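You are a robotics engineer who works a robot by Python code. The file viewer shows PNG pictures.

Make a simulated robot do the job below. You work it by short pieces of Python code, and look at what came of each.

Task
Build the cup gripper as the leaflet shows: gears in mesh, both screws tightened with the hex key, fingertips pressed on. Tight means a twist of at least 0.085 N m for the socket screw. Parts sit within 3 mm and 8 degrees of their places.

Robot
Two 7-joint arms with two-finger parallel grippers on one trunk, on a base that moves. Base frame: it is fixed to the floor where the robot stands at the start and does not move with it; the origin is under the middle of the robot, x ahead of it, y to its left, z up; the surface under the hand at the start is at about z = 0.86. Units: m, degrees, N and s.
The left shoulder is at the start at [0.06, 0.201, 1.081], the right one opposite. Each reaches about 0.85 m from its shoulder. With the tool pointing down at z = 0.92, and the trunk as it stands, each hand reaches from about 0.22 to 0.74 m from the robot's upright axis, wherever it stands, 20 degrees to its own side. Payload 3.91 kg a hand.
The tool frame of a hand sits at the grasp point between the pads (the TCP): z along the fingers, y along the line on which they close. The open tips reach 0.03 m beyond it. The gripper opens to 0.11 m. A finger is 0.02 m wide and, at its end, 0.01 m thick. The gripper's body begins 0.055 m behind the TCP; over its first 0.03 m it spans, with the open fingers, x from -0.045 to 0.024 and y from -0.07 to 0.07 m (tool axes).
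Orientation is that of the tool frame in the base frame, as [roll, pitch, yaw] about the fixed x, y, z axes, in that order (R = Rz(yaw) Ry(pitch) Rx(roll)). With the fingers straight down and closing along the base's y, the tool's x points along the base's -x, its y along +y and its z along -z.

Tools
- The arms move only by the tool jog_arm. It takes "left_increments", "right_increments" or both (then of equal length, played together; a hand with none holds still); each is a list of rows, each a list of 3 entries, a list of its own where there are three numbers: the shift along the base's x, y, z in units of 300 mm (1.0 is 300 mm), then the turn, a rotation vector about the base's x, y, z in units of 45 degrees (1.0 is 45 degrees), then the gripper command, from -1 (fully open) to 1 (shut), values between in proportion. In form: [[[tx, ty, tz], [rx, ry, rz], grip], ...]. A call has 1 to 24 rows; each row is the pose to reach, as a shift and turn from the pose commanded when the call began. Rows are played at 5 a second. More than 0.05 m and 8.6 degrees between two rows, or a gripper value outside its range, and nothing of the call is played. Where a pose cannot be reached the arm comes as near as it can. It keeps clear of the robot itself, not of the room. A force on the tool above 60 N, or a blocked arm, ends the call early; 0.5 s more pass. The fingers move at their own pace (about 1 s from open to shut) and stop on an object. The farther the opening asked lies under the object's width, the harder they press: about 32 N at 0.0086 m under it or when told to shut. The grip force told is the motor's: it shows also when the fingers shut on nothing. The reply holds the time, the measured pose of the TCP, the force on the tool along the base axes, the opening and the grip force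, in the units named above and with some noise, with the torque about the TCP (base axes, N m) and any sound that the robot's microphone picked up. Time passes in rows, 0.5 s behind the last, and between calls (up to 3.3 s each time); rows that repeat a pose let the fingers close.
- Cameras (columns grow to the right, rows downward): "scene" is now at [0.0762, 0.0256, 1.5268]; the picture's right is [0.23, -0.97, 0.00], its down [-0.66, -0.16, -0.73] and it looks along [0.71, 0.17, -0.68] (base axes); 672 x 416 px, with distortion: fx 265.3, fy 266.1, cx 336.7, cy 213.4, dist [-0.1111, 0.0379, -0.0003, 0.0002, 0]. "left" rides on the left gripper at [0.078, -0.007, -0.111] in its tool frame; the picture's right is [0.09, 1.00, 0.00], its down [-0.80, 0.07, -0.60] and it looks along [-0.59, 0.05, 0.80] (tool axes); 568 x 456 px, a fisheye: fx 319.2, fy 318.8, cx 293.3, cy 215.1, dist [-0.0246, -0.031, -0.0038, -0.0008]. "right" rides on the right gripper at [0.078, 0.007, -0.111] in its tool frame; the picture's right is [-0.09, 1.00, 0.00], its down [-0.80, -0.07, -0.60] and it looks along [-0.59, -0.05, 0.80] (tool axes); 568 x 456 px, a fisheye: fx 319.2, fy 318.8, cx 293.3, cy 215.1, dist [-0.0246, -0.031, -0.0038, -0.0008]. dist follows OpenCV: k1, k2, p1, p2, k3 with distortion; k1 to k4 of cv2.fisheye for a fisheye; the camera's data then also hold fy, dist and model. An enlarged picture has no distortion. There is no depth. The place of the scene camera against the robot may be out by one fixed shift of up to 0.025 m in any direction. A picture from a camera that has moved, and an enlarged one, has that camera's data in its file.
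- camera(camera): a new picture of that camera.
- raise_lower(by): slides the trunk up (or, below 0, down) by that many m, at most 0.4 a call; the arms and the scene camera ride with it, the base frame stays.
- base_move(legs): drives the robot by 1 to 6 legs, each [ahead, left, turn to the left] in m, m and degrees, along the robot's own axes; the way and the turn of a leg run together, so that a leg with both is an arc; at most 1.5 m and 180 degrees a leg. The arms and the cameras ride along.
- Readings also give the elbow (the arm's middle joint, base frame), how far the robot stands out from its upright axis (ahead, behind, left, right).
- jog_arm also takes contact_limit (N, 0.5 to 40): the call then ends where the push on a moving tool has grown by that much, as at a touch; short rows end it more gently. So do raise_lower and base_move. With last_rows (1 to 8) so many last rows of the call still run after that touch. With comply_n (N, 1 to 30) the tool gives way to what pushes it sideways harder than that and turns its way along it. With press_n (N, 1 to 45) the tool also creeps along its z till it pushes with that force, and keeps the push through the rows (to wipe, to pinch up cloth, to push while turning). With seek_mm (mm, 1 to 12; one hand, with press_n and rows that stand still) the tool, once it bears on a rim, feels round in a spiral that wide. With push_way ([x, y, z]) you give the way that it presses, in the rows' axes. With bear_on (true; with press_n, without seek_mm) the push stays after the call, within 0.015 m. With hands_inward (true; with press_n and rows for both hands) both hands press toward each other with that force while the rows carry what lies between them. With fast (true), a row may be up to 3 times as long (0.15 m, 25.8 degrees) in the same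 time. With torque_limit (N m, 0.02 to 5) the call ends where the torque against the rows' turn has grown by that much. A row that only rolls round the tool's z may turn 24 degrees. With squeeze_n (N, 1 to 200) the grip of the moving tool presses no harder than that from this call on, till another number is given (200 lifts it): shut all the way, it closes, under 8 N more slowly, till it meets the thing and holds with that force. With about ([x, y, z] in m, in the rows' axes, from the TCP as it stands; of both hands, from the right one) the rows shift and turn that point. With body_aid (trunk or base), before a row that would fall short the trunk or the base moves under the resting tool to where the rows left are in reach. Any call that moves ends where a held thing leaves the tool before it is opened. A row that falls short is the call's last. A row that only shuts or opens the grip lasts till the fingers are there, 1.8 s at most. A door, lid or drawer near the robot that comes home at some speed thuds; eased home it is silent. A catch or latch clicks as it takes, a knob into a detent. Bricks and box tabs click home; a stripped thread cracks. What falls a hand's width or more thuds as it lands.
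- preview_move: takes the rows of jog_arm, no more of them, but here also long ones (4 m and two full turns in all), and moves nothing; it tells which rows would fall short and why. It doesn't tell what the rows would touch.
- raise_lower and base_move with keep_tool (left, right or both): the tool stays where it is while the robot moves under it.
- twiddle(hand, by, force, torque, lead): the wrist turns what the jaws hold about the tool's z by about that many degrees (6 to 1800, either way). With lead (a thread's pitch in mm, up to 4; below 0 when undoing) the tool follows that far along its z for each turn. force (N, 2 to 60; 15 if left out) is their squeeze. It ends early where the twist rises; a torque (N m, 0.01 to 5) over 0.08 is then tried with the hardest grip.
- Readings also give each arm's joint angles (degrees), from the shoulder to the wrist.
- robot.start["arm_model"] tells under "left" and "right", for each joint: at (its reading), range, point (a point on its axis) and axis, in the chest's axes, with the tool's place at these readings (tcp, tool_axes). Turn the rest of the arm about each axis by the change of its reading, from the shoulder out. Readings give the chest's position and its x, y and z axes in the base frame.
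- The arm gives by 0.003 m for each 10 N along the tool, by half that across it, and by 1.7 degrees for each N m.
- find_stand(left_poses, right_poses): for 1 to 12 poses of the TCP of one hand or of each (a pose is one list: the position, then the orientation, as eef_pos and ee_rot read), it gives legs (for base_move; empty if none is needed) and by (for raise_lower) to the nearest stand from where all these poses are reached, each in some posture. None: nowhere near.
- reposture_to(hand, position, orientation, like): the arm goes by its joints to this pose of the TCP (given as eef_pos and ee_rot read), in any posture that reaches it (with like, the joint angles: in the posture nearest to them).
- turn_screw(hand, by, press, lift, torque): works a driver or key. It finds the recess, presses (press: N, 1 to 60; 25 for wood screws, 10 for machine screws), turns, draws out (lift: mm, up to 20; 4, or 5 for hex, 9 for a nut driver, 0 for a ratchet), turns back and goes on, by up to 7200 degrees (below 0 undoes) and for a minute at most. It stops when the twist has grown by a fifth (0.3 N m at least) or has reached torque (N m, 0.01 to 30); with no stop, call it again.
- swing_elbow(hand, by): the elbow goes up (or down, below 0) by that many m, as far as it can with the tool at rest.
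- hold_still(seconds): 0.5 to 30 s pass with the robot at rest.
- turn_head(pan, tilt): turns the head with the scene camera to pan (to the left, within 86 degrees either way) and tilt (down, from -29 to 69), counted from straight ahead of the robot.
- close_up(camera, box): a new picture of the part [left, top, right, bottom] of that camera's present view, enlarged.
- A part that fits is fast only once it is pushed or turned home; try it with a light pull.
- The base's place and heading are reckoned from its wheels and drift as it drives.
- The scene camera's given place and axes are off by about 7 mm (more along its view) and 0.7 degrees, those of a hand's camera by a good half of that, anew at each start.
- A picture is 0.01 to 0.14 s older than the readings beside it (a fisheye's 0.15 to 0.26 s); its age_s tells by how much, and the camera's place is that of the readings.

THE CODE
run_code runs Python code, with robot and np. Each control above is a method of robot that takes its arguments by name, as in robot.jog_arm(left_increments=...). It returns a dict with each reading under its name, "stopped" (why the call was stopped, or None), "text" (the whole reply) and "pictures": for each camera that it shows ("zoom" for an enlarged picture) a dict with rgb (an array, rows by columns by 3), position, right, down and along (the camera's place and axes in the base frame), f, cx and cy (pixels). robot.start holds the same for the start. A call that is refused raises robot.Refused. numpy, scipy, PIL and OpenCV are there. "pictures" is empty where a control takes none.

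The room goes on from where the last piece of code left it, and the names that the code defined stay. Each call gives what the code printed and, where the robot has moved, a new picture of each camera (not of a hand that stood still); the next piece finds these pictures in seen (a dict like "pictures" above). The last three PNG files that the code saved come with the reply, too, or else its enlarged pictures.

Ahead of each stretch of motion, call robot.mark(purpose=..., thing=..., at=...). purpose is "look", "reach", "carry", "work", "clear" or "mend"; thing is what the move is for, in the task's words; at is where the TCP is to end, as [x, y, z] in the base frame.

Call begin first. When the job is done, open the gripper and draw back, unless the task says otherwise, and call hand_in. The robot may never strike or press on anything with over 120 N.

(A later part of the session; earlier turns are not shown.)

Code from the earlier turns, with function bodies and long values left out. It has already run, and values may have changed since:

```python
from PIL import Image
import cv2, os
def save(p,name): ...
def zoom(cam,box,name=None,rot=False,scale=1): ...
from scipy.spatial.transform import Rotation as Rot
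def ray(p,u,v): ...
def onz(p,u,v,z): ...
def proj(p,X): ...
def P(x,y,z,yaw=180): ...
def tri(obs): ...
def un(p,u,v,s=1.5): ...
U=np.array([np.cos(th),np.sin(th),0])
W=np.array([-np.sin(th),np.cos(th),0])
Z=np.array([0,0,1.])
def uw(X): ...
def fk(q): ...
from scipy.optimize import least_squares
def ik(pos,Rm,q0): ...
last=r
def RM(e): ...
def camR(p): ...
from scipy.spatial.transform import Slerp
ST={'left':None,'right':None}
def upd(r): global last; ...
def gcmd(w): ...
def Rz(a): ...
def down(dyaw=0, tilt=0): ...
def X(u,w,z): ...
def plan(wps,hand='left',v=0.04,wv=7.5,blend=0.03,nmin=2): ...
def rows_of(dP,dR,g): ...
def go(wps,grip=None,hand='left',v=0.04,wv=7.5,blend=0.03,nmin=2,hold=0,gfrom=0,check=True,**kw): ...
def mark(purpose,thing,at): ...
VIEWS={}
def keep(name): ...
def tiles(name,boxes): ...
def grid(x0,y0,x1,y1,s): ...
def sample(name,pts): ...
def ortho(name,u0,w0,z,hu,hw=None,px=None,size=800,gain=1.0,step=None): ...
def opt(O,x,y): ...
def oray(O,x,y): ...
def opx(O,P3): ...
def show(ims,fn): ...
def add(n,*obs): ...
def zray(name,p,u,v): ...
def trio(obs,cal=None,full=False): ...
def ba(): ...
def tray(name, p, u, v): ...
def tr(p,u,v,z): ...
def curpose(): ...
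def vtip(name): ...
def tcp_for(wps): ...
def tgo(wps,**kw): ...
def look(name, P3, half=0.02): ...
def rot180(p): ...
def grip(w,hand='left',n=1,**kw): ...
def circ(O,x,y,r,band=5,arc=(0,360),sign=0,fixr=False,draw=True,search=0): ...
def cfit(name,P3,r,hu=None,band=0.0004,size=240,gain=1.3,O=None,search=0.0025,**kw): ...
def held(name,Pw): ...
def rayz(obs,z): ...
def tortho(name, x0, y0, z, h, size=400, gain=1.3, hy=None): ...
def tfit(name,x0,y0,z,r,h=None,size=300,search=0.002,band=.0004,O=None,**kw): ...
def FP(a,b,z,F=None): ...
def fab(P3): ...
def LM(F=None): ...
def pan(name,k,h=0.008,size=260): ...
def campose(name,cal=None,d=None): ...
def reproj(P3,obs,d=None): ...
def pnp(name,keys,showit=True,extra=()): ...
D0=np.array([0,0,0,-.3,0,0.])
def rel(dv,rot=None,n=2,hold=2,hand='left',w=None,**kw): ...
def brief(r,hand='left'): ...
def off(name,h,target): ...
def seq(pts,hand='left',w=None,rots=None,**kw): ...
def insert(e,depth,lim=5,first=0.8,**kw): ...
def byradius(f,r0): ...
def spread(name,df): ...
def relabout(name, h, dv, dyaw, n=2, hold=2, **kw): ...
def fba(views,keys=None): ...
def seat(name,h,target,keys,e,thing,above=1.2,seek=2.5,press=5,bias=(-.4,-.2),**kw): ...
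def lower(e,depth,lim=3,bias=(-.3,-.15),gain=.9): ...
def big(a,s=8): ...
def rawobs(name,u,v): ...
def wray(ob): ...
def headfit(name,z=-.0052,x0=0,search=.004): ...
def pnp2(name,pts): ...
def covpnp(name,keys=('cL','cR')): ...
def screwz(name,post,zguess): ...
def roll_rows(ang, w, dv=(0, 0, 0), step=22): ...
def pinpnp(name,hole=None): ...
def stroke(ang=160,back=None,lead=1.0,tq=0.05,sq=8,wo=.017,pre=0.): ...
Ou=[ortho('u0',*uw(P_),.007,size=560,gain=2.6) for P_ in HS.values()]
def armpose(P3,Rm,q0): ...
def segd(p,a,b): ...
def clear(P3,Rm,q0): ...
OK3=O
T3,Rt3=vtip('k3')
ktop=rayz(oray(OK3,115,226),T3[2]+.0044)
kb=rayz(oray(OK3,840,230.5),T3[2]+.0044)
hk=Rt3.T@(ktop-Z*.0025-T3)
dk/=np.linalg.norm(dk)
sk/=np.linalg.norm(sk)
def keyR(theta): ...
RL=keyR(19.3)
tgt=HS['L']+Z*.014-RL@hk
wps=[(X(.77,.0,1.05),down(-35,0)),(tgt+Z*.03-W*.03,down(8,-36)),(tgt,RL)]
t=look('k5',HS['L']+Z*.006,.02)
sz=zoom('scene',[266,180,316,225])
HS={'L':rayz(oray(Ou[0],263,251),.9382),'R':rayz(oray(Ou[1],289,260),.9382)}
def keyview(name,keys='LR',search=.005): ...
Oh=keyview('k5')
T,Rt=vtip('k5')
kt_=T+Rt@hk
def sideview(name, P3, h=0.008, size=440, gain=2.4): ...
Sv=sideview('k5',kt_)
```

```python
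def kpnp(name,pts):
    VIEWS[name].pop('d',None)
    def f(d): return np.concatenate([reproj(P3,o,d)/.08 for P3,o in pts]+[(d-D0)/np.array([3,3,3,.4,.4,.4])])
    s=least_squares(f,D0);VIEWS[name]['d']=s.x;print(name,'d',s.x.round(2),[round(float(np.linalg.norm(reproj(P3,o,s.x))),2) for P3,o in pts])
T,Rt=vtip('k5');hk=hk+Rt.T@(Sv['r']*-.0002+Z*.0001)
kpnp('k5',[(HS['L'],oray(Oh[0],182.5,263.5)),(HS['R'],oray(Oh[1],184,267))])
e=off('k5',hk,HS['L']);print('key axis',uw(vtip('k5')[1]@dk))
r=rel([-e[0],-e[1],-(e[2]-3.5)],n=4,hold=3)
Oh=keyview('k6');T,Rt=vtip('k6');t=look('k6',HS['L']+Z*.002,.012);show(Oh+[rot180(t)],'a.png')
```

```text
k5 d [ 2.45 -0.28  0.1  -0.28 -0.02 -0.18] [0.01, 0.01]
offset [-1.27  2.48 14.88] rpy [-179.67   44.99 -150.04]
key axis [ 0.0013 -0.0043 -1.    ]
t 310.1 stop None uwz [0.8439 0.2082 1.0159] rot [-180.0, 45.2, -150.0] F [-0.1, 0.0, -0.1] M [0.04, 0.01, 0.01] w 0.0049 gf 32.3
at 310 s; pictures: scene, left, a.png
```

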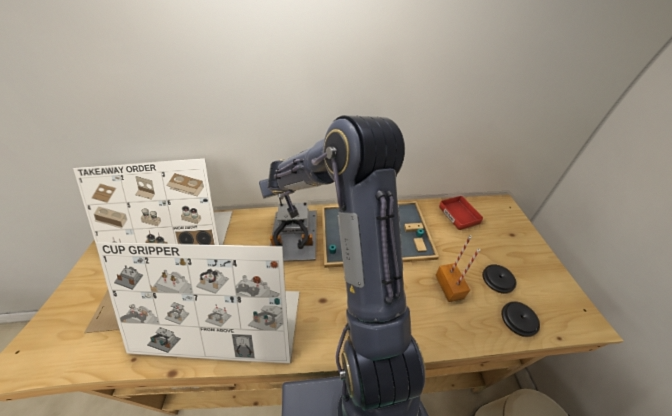

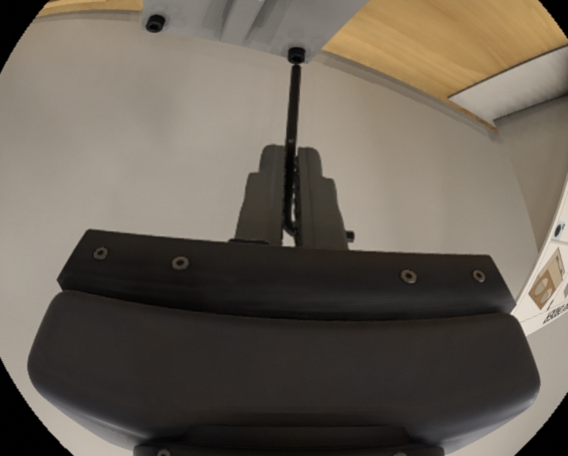

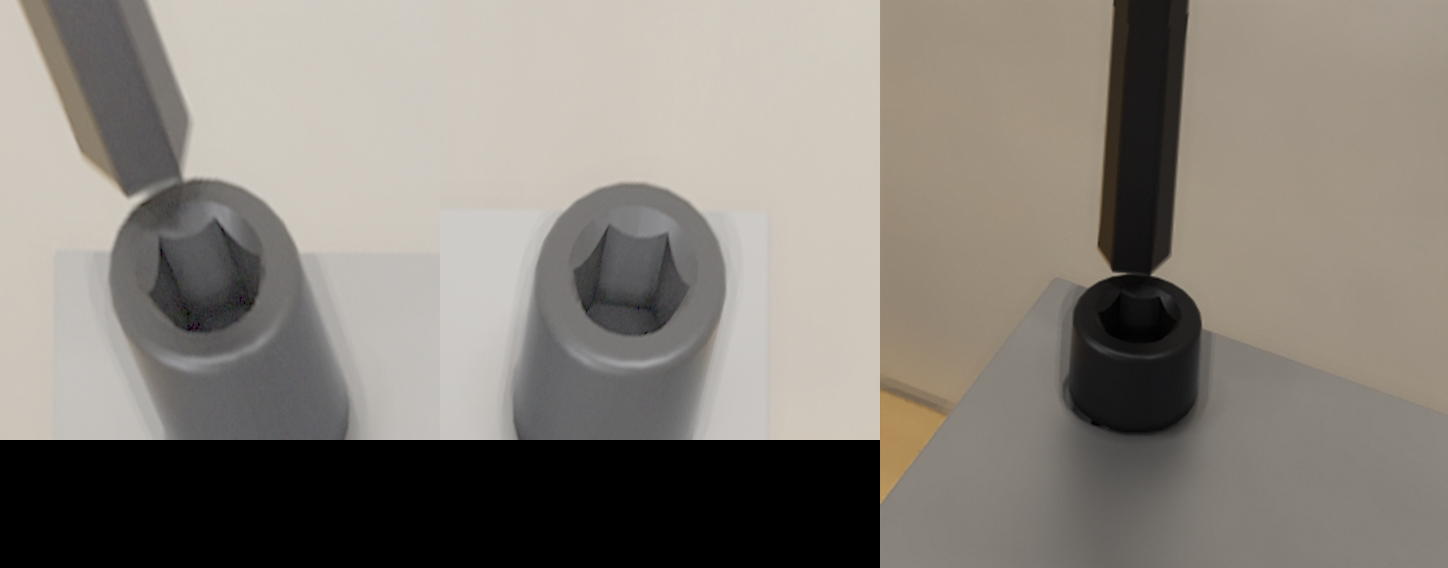

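```python
kpnp('k6',[(HS['L'],oray(Oh[0],199.5,266)),(HS['R'],oray(Oh[1],194,270.5))]);e=off('k6',hk,HS['L'])
r=seq([[-e[0]*.6,-e[1]*.6,-z] for z in np.r_[1,e[2]-1,e[2]+np.array([0,1,2,3,4,5])]],contact_limit=3)
Oh=keyview('k7');T,Rt=vtip('k7');t=look('k7',HS['L']+Z*.002,.012);show(Oh+[rot180(t)],'a.png')
```

```text
k6 d [ 1.94  0.06  0.58 -0.26 -0.01 -0.14] [0.01, 0.01]
offset [1.89 1.34 3.47] rpy [-179.63   45.11 -150.04]
t 311.7 stop stopped in row 5 (left hand): the force on the tool changed by as much as was asked; the commanded pose now lies on the row's line, as far along as the tool got uwz [0.8433 0.2064 1.0146] rot [-179.8, 45.4, -150.0] F [0.5, -0.1, 0.4] M [-0.01, -0.01, 0.0] w 0.0049 gf 32.1
  >> stopped in row 5 (left hand): the force on the tool changed by as much as was asked; the commanded pose now lies on the row's line, as far along as the tool got
at 312 s; pictures: scene, a.png
```

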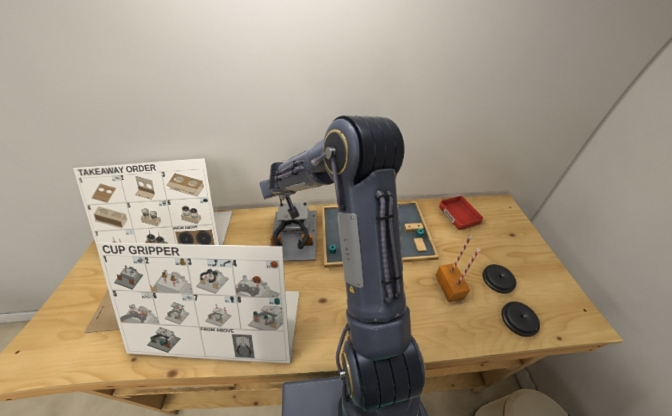

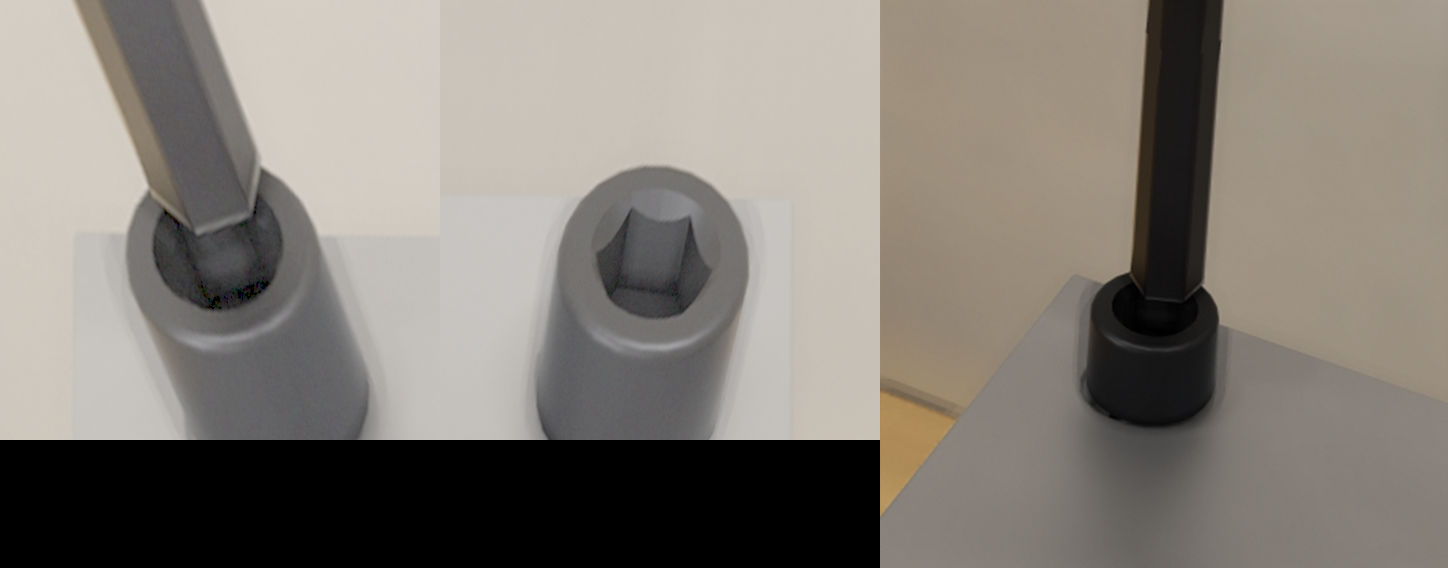

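```python
kpnp('k7',[(HS['L'],oray(Oh[0],218.5,243)),(HS['R'],oray(Oh[1],216,253))]);e=off('k7',hk,HS['L'])
c=(uw(rayz(oray(Oh[0],205,174),.9382+.0007))-uw(HS['L']))*1000;print('by touch',c)
cc=(c+e)/2
mark('work','hex key in the left screw',ST['left'][0]-Z*.004)
r=rel([-cc[0]*.85,-cc[1]*.85,0.3],n=1,hold=1)
Oh=keyview('k8');t=look('k8',HS['L']+Z*.002,.012);show(Oh+[rot180(t)],'a.png')
```

```text
k7 d [ 1.09  0.81  0.48 -0.32  0.01 -0.03] [0.0, 0.0]
offset [ 1.24 -0.22  1.73] rpy [-179.63   45.13 -150.08]
by touch [1.3558 0.3627 0.7   ]
t 312.2 stop None uwz [0.8414 0.2066 1.0147] rot [-179.9, 45.4, -150.0] F [-0.2, 0.8, -0.4] M [-0.02, -0.01, 0.01] w 0.0049 gf 32.0
at 312 s; pictures: scene, a.png
```

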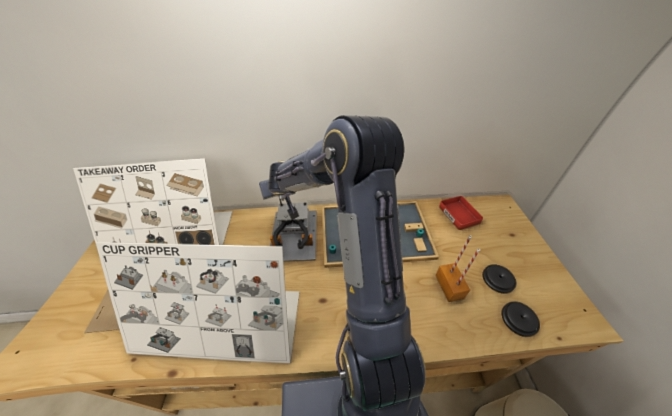

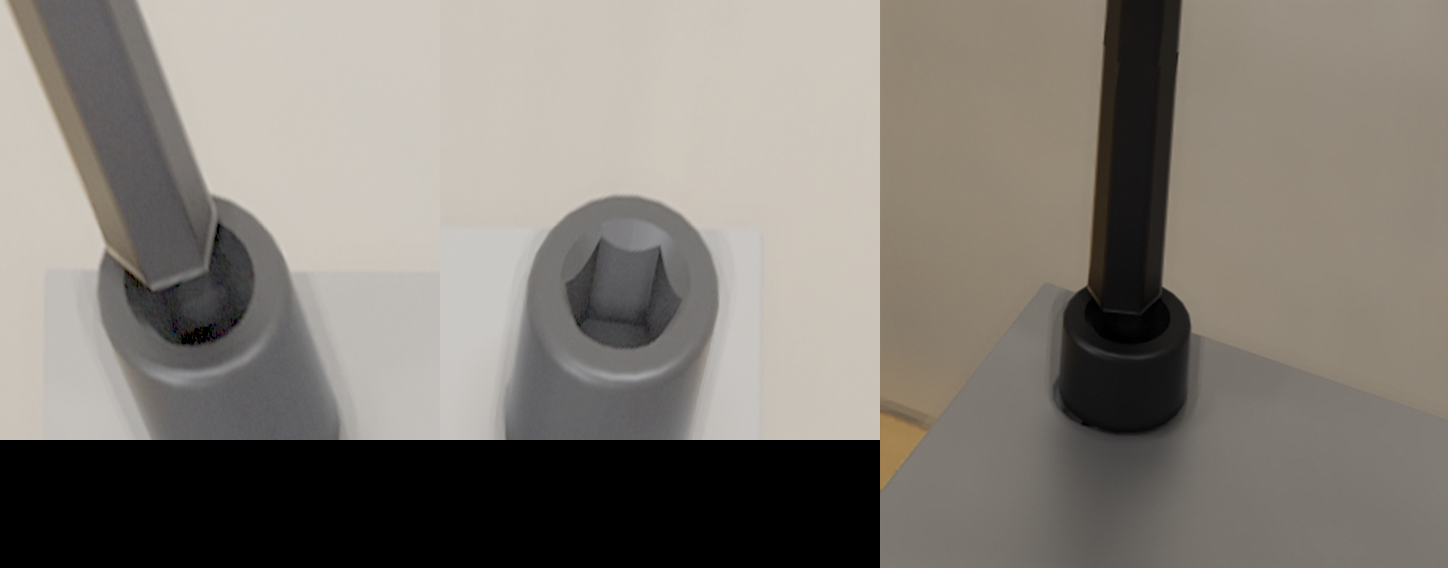

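```python
r=seq([[0,0,0]]*2,press_n=5,seek_mm=1.5,push_way=[0,0,-1])
Oh=keyview('k9');t=look('k9',HS['L']+Z*.002,.012);show(Oh+[rot180(t)],'a.png')
```

```text
t 329.0 stop None uwz [0.8388 0.2067 1.0102] rot [-178.7, 45.6, -150.9] F [-2.2, -1.4, 5.9] M [-0.05, 0.06, -0.02] w 0.0049 gf 32.3
  >> the left tool went since the first touch: [-0.0025, -0.0001, -0.0038]
at 329 s; pictures: scene, left, a.png
```

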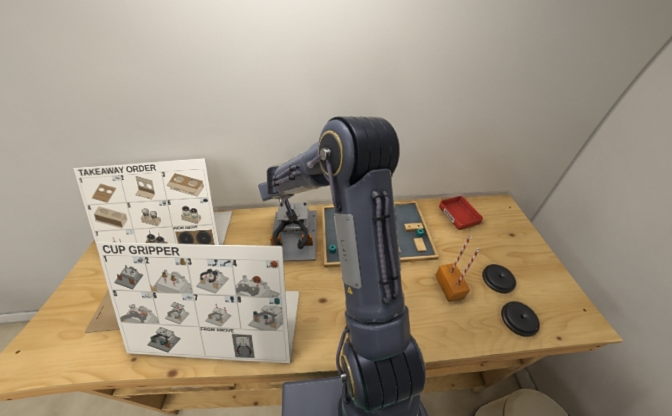

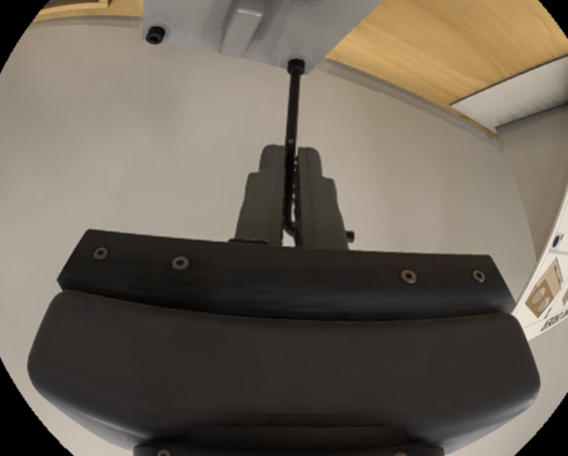

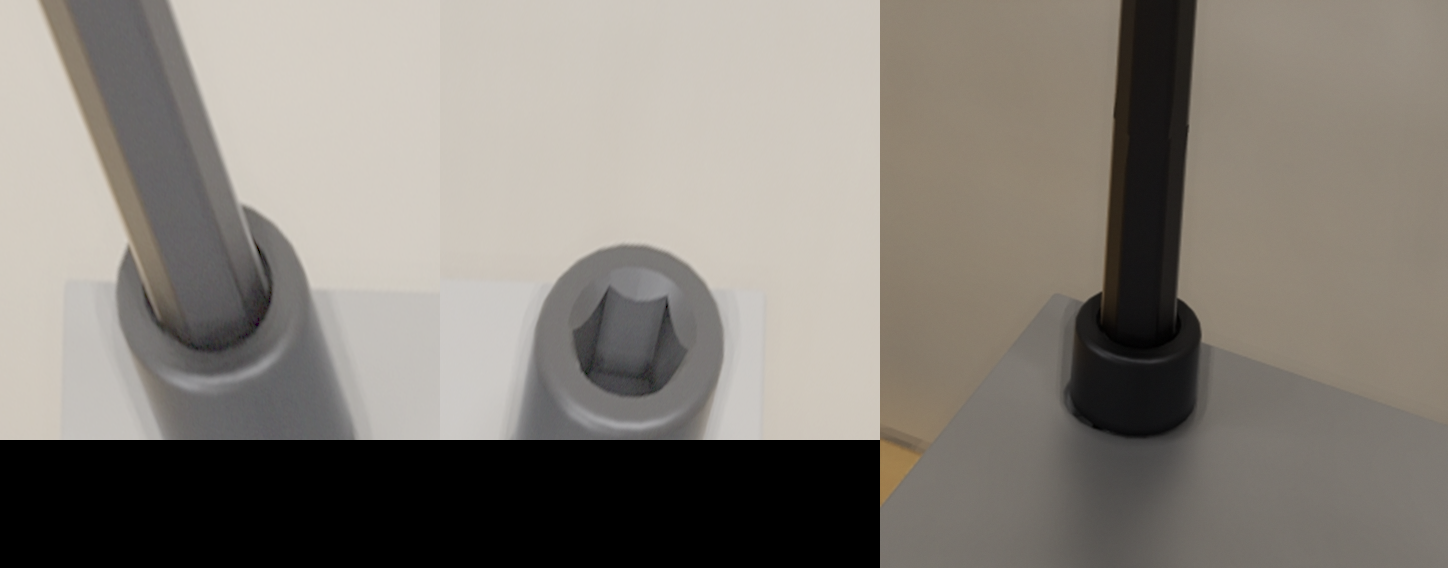

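```python
kpnp('k9',[(HS['L'],oray(Oh[0],208,283)),(HS['R'],oray(Oh[1],194,332))]);e=off('k9',hk,HS['L']);print('key axis',uw(vtip('k9')[1]@dk))
def keyarm():
    # from the TCP to the key's tip, base axes
    return ST['left'][1]@(hk+np.array([.0008,0,.029]))
def twist(r):
    F=np.array(r['left_wrist_force']);M=np.array(r['left_moment']);t=M-np.cross(keyarm(),F);print('   F',F,'M',M,'about the tip',t.round(3));return t[2]
r=upd(robot.hold_still(seconds=1.0));twist(r)
def turnkey(ang,n,tq,press=5):
    s=np.arange(1,n+1)/n
    r=upd(robot.jog_arm(left_increments=rows_of(np.zeros((n,3)),np.radians(-ang)*s[:,None]*Z,0.0),about=[float(x) for x in keyarm()],torque_limit=tq,press_n=press,push_way=[0,0,-1]));brief(r);twist(r);return r
r=turnkey(24,24,0.11)
t=look('k10',HS['L']+Z*.002,.012);T,Rt=vtip('k10');t2=look('k10',T,.03);show([rot180(t),rot180(t2)],'a.png')
```

```text
k9 d [ 3.02  0.56  1.18 -0.95 -0.18  0.4 ] [0.02, 0.02]
offset [-1.54 -0.27 -2.44] rpy [-177.68   45.28 -149.86]
key axis [ 0.0139 -0.0259 -0.9996]
   F [-1.5 -2.1  6.2] M [-0.02  0.03  0.  ] about the tip [0.095 0.02  0.024]
t 335.2 stop None uwz [0.8398 0.2162 1.0121] rot [-178.4, 45.0, -173.8] F [-1.7, -1.0, 4.4] M [-0.06, 0.08, -0.03] w 0.0049 gf 32.0
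   F [-1.7 -1.   4.4] M [-0.06  0.08 -0.03] about the tip [ 0.018  0.027 -0.012]
at 335 s; pictures: scene, left, a.png
```

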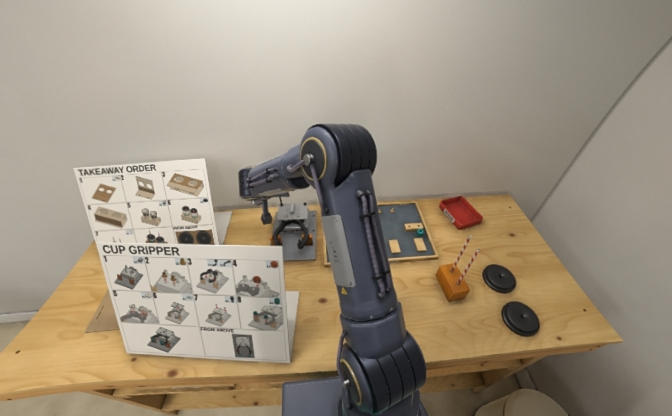

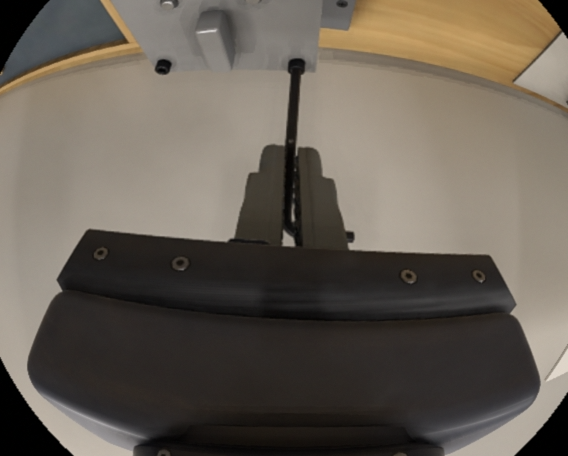

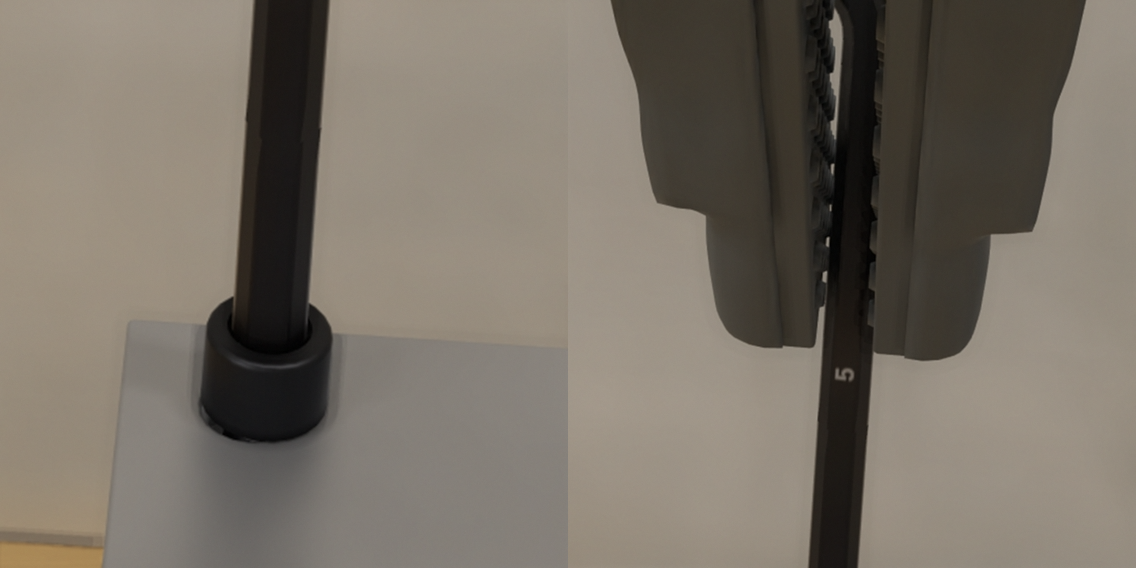

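```python
print(last['left_joint angles'])
def pvturn(ang,n=12):
    s=np.arange(1,n+1)/n;a=keyarm();dP=np.array([a-Rz(-ang*x)@a for x in s])
    print(robot.preview_move(left_increments=rows_of(dP,np.radians(-ang)*s[:,None]*Z,0.0))['text'])
pvturn(36)
r=turnkey(24,20,0.11);print(last['left_joint angles'],uw(last['left_elbow']))
t=look('k11',HS['L']+Z*.002,.012);T,Rt=vtip('k11');t2=look('k11',T,.03);show([rot180(t),rot180(t2)],'a.png')
```

```text
[110.5, 22.7, -17.5, 87.5, 80.5, 42.6, -93.1]
every row is in reach
t 339.8 stop None uwz [0.8415 0.2225 1.0114] rot [-178.4, 45.2, 162.3] F [-0.7, 0.3, 3.7] M [0.03, 0.01, -0.02] w 0.0049 gf 32.1
   F [-0.7  0.3  3.7] M [ 0.03  0.01 -0.02] about the tip [ 0.034  0.018 -0.02 ]
[118.4, 31.6, -16.1, 72.6, 74.4, 66.2, -103.3] [0.5426 0.0792 1.2973]
at 340 s; pictures: scene, left, a.png
```

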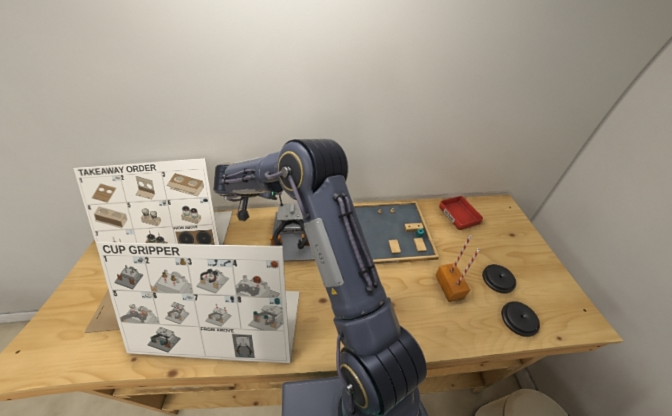

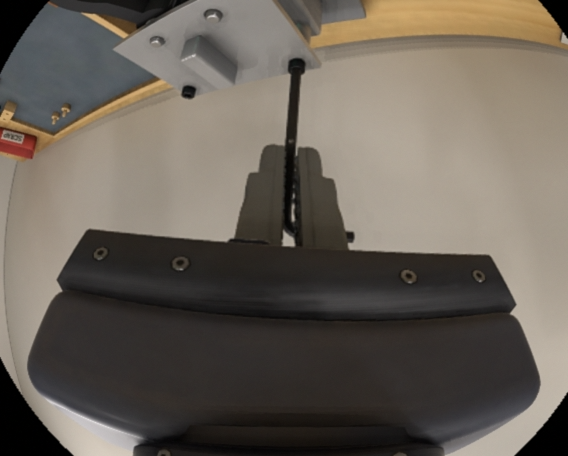

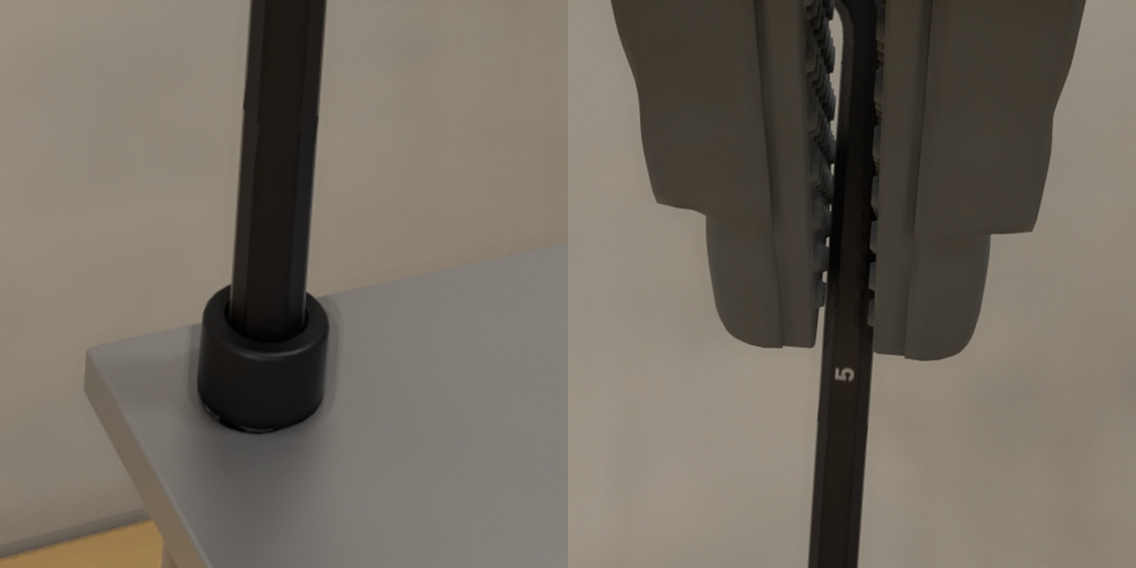

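```python
r=turnkey(12,8,0.11)
def keyth():
    s=curpose()[1]@sk;return np.degrees(np.arctan2(-(s@U),s@W))
th0=keyth();print('theta',th0)
def keymove(theta,dz_lift,shift=(0,0,0),hold=2,**kw):
    # draw the tip up, turn about it to the upright pose at theta, and end with the tip shifted (mm)
    T,Rt=curpose();p0=T+Rt@hk;R1=keyR(theta)
    wps=[(T+Z*dz_lift,Rt)]
    sl=Slerp([0,1],Rot.from_matrix([Rt,R1]))
    for s in(.25,.5,.75,1):
        R_=sl(s).as_matrix();wps.append((p0+Z*dz_lift+X(*shift)/1000*s-R_@hk,R_))
    return go(tcp_for(wps),v=.006,wv=7,blend=0,hold=hold,**kw)
r=keymove(th0+66,.0075)
Oh=keyview('k12');t=look('k12',HS['L']+Z*.002,.012);show(Oh+[rot180(t)],'a.png')
```

```text
t 341.8 stop None uwz [0.8443 0.2254 1.0111] rot [-178.9, 45.3, 149.9] F [-1.1, 0.5, 4.4] M [0.0, -0.05, 0.05] w 0.0049 gf 31.9
   F [-1.1  0.5  4.4] M [ 0.   -0.05  0.05] about the tip [ 0.007 -0.069  0.054]
theta -41.601808570201975
t 344.8 stop None uwz [0.8448 0.2086 1.0176] rot [-179.7, 45.0, -144.9] F [-0.1, 0.3, -0.2] M [0.0, -0.02, -0.01] w 0.0049 gf 32.3
at 345 s; pictures: scene, left, a.png
```

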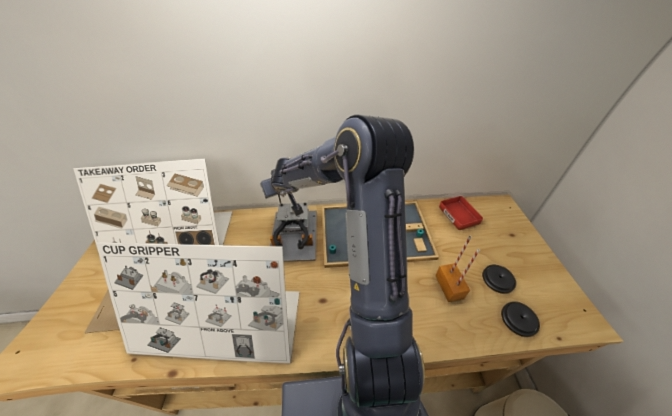

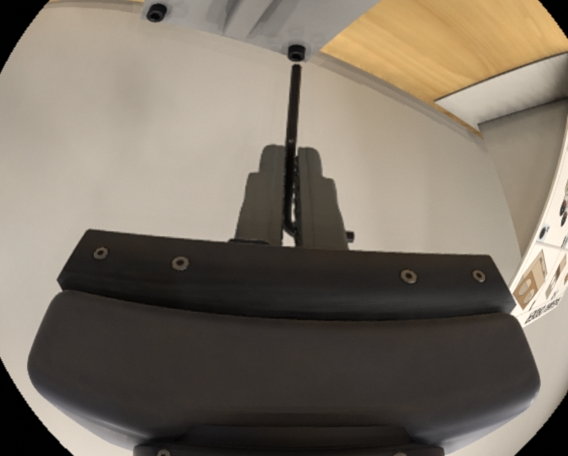

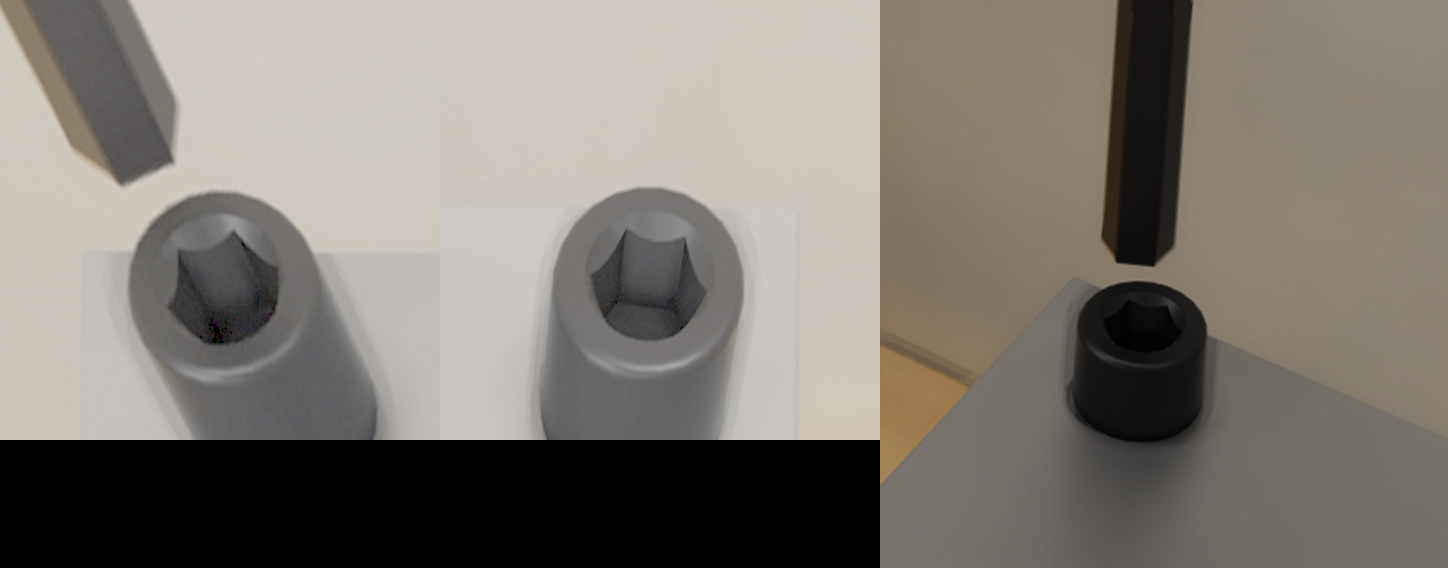

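```python
Oz=[]
for v in('k9','k10','k11'):
    f=cfit(v,HS['L'],.0047,gain=2.6,size=300,search=.005,hu=.011,arc=(180,360));q=uw(f['P']);Oz.append(ortho(v,q[0],q[1],.9382,.0055,size=440,gain=3.2))
Sz=[]
for v in('k6','k10','k12'):
    f=cfit(v,HS['L'],.0047,gain=2.6,size=300,search=.005,hu=.011,arc=(180,360));Sz.append(sideview(v,f['P']-Z*.004,h=.0075,size=440,gain=2.6))
Image.fromarray(np.concatenate([np.concatenate([o['im'] for o in Oz],1),np.concatenate([o['im'] for o in Sz],1)],0)).save('a.png')
```

```text
at 345 s; pictures: a.png
```

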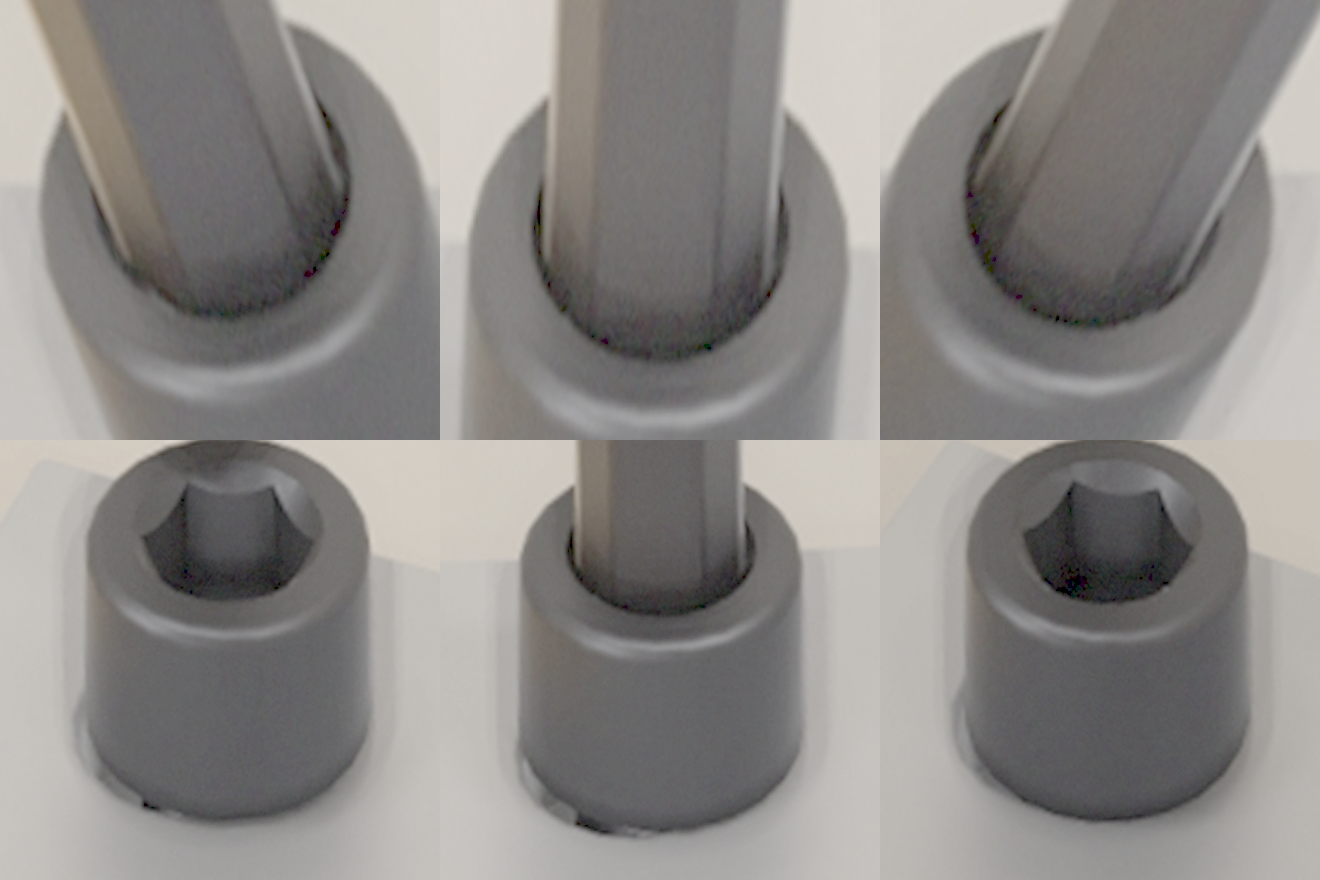

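```python
kpnp('k12',[(HS['L'],oray(Oh[0],216,278)),(HS['R'],oray(Oh[1],210,273))]);e=off('k12',hk,HS['L'])
def keyto(theta,dv,n=3,hold=2,**kw):
    T,Rt=curpose();p0=T+Rt@hk;R1=keyR(theta)
    return go(tcp_for([(p0+X(*dv)/1000-R1@hk,R1)]),v=.003,wv=4,hold=hold,**kw)
r=keyto(19.5,[-e[0]*.8,-e[1]*.8,-(e[2]-2.2)])
Oh=keyview('k13');t=look('k13',HS['L']+Z*.002,.012);show(Oh+[rot180(t)],'a.png')
```

```text
k12 d [ 2.09  0.76  0.56 -0.1   0.01 -0.26] [0.01, 0.01]
offset [3.19 2.22 3.98] rpy [-179.55   44.82 -145.11]
t 345.9 stop None uwz [0.8429 0.2051 1.0155] rot [179.6, 45.0, -149.6] F [0.5, -0.3, -0.6] M [0.01, 0.01, -0.03] w 0.0049 gf 32.2
at 346 s; pictures: scene, left, a.png
```

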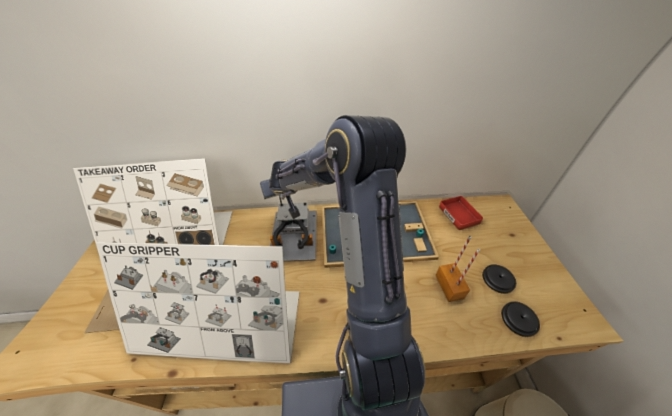

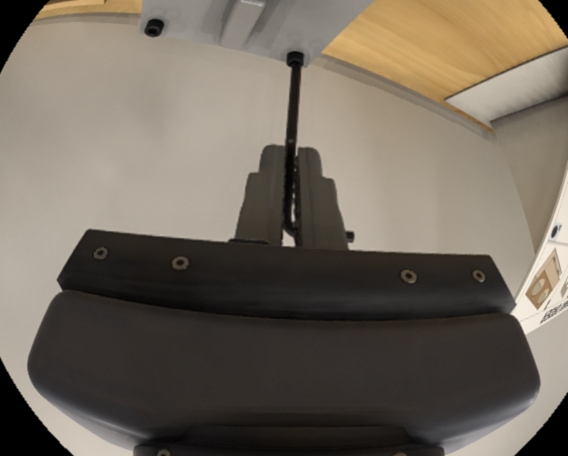

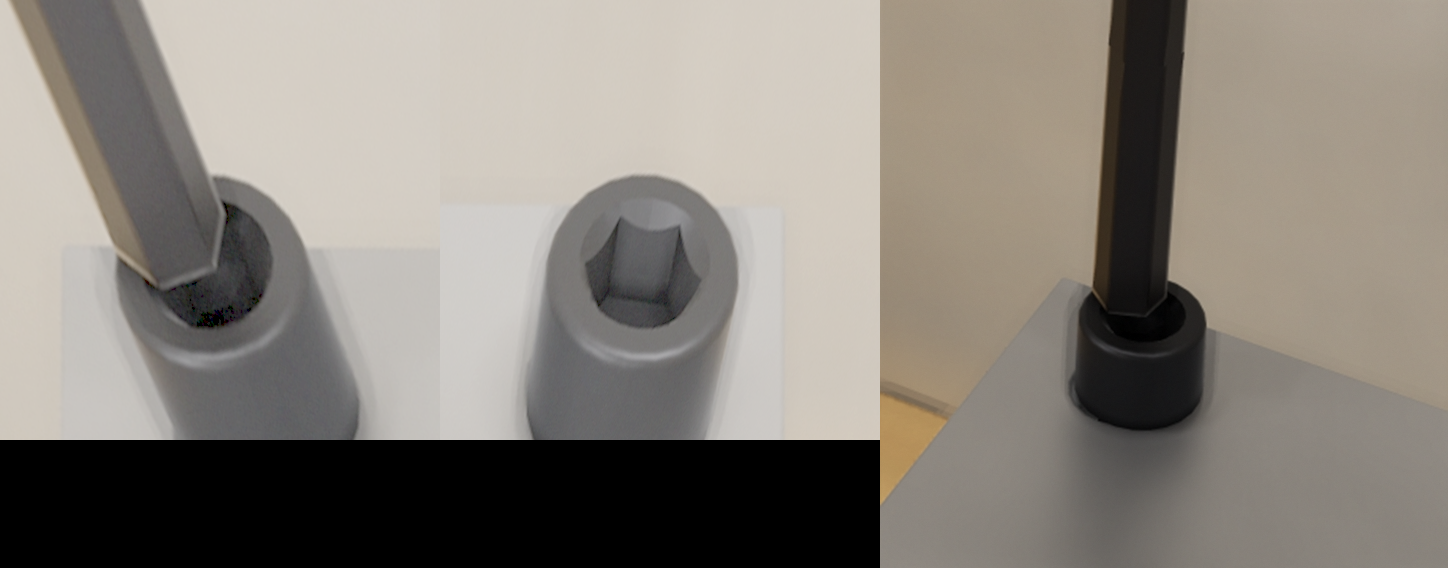

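```python
kpnp('k13',[(HS['L'],oray(Oh[0],208,260)),(HS['R'],oray(Oh[1],206,262.5))]);e=off('k13',hk,HS['L'])
def keyin(cx,cy,rad=.5,press=4):
    pts=[[cx,cy,0],[cx,cy,0],[cx,cy,0]]+[[cx+rad*np.cos(a),cy+rad*np.sin(a),0] for a in np.radians([0,90,180,270])]+[[cx,cy,0]]*2
    return seq(pts,press_n=press,push_way=[0,0,-1])
r=keyin(-(e[0]-.3)*.8,-e[1]*.8)
Oh=keyview('k14');t=look('k14',HS['L']+Z*.002,.012);show(Oh+[rot180(t)],'a.png')
```

```text
k13 d [ 1.81  0.5   0.37 -0.21  0.01 -0.16] [0.01, 0.01]
offset [-0.05  1.23  1.67] rpy [ 179.59   44.82 -149.86]
t 348.0 stop None uwz [0.8424 0.2052 1.0152] rot [180.0, 45.5, -149.9] F [0.0, -0.4, 4.9] M [0.09, -0.04, 0.0] w 0.0049 gf 31.9
at 348 s; pictures: scene, a.png
```

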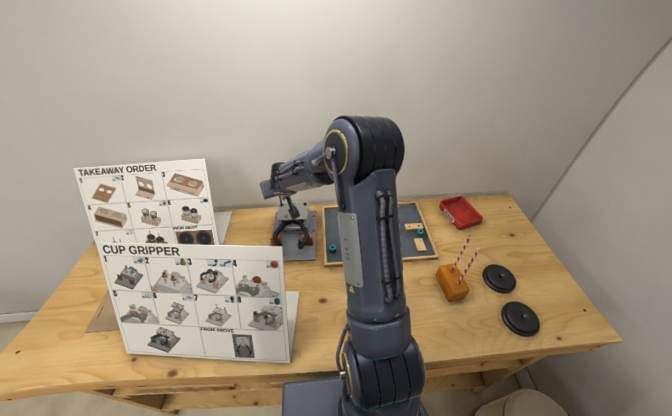

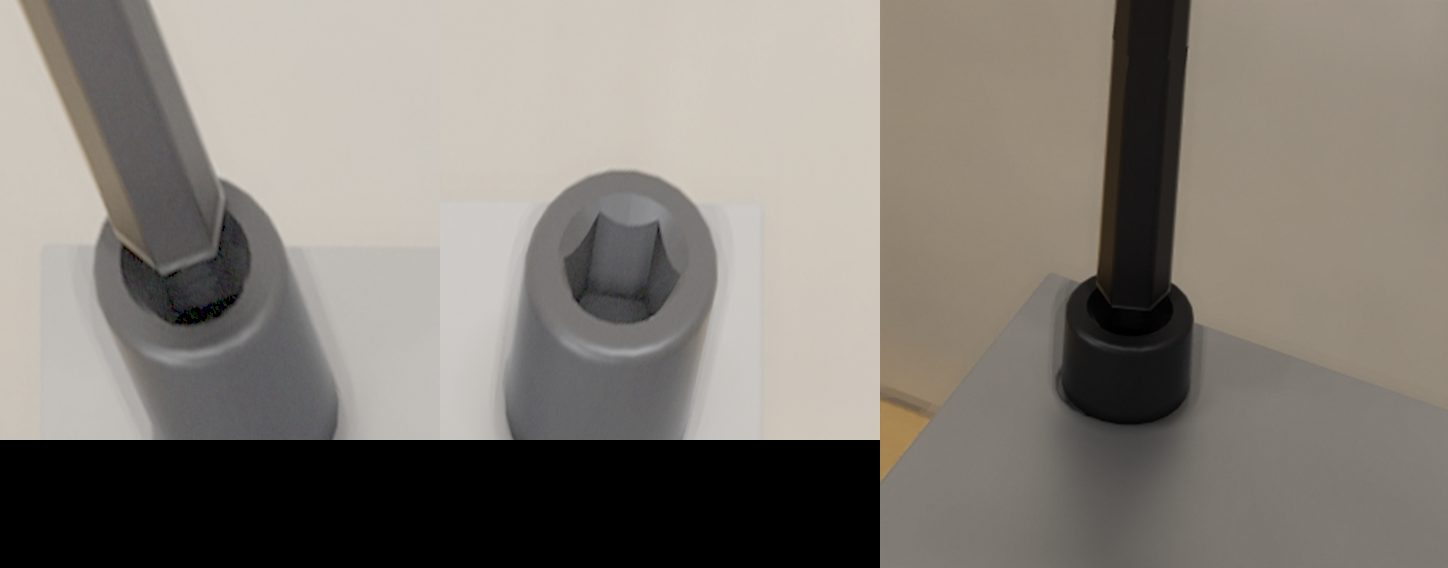

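```python
kpnp('k14',[(HS['L'],oray(Oh[0],186,257)),(HS['R'],oray(Oh[1],185,258))]);e=off('k14',hk,HS['L'])
T,Rt=vtip('k14');pk=rayz(oray(Oh[0],169,214),.9382);hk=Rt.T@(pk-T);print(hk*1000);e=off('k14',hk,HS['L']);print('k9',end=' ');off('k9',hk,HS['L'])
r=seq([[0,0,1.6],[-e[0]*.9,-e[1]*.9,1.6]])
r=keyin(0,0,rad=.7)
Oh=keyview('k15');t=look('k15',HS['L']+Z*.002,.012);show(Oh+[rot180(t)],'a.png')
```

```text
k14 d [ 1.87 -0.43  0.32 -0.22  0.01 -0.22] [0.01, 0.01]
offset [0.72 0.14 1.58] rpy [ 179.97   45.23 -149.98]
[42.4513  2.2856 40.2651]
offset [ 0.28  2.53 -0.  ] rpy [ 179.97   45.23 -149.98]
k9 offset [-1.9   2.08 -4.08] rpy [-177.68   45.28 -149.86]
t 348.5 stop None uwz [0.8427 0.205  1.0153] rot [179.6, 45.4, -149.9] F [-0.8, 1.7, 2.1] M [0.12, -0.02, 0.08] w 0.0049 gf 31.9
t 350.5 stop None uwz [0.8408 0.2044 1.0143] rot [179.6, 45.7, -149.9] F [-1.6, 1.4, 3.2] M [0.15, -0.02, 0.05] w 0.0049 gf 31.6
at 351 s; pictures: scene, a.png
```

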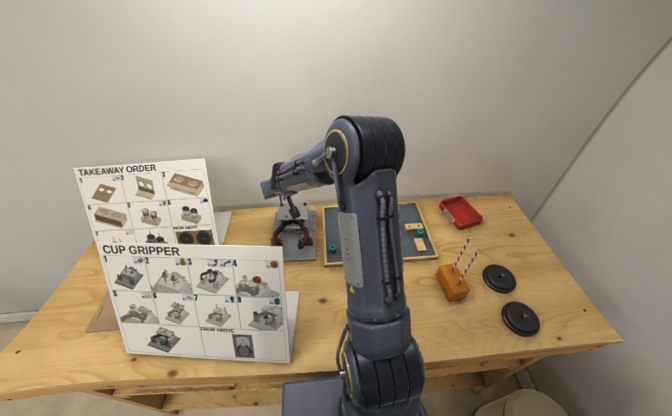

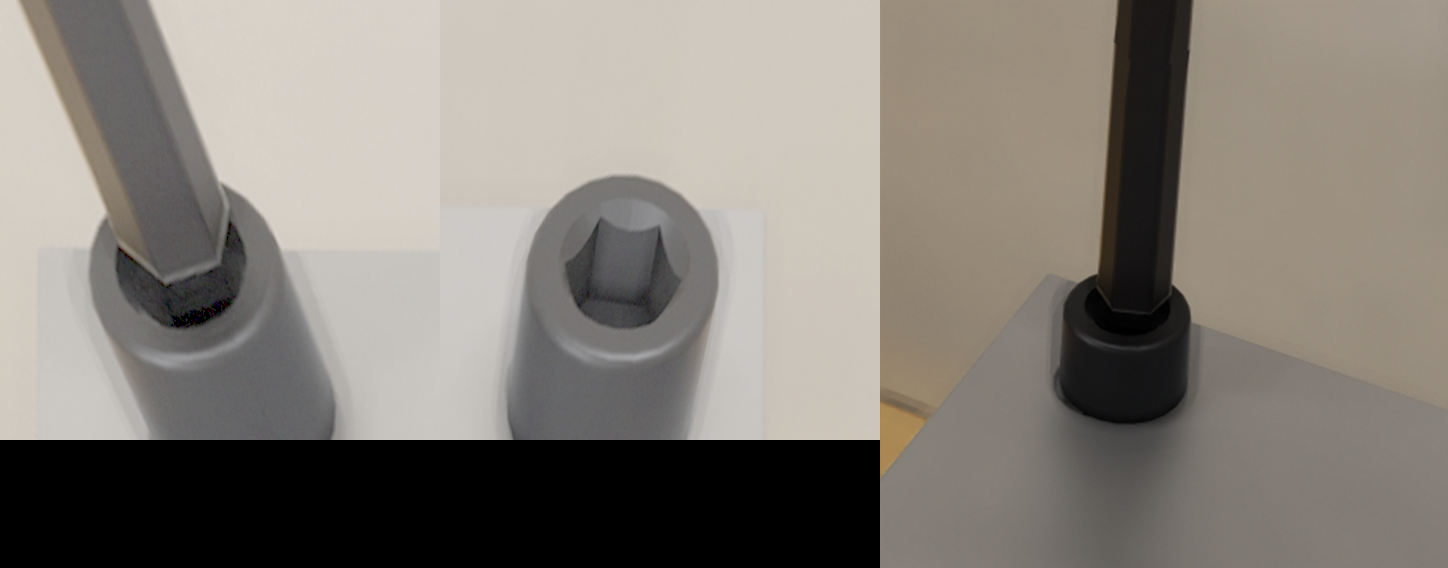

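```python
obk=oray(Oh[0],173,223);pts=[(HS['L'],oray(Oh[0],181,260)),(HS['R'],oray(Oh[1],186,262))]
kpnp('k15',pts);T,Rt=vtip('k15');hk=Rt.T@(rayz(obk,.9382)-T);print(hk*1000)
for v in('k9','k14','k15'): print(v,end=' ');e=off(v,hk,HS['L'])
print('key axis',uw(Rt@dk))
r=seq([[0,0,1.5],[0,0,3],[-e[0]*.8,-e[1]*.8+1.2,3],[-e[0]*.8,-e[1]*.8+1.2,3]])
Oh=keyview('k16');t=look('k16',HS['L']+Z*.002,.012);show(Oh+[rot180(t)],'a.png')
```

```text
k15 d [ 2.51 -0.31 -0.06 -0.23  0.   -0.21] [0.01, 0.01]
[41.6119  0.2972 40.956 ]
k9 offset [-0.27  0.52 -3.92] rpy [-177.68   45.28 -149.86]
k14 offset [1.95 1.01 0.11] rpy [ 179.97   45.23 -149.98]
k15 offset [ 1.83  0.39 -0.  ] rpy [ 179.69   45.21 -150.14]
key axis [ 0.0024  0.0045 -1.    ]
t 351.4 stop None uwz [0.8415 0.204  1.0166] rot [179.9, 45.2, -149.8] F [-0.1, -0.1, 0.0] M [0.01, -0.01, -0.01] w 0.0049 gf 31.7
at 351 s; pictures: scene, a.png
```

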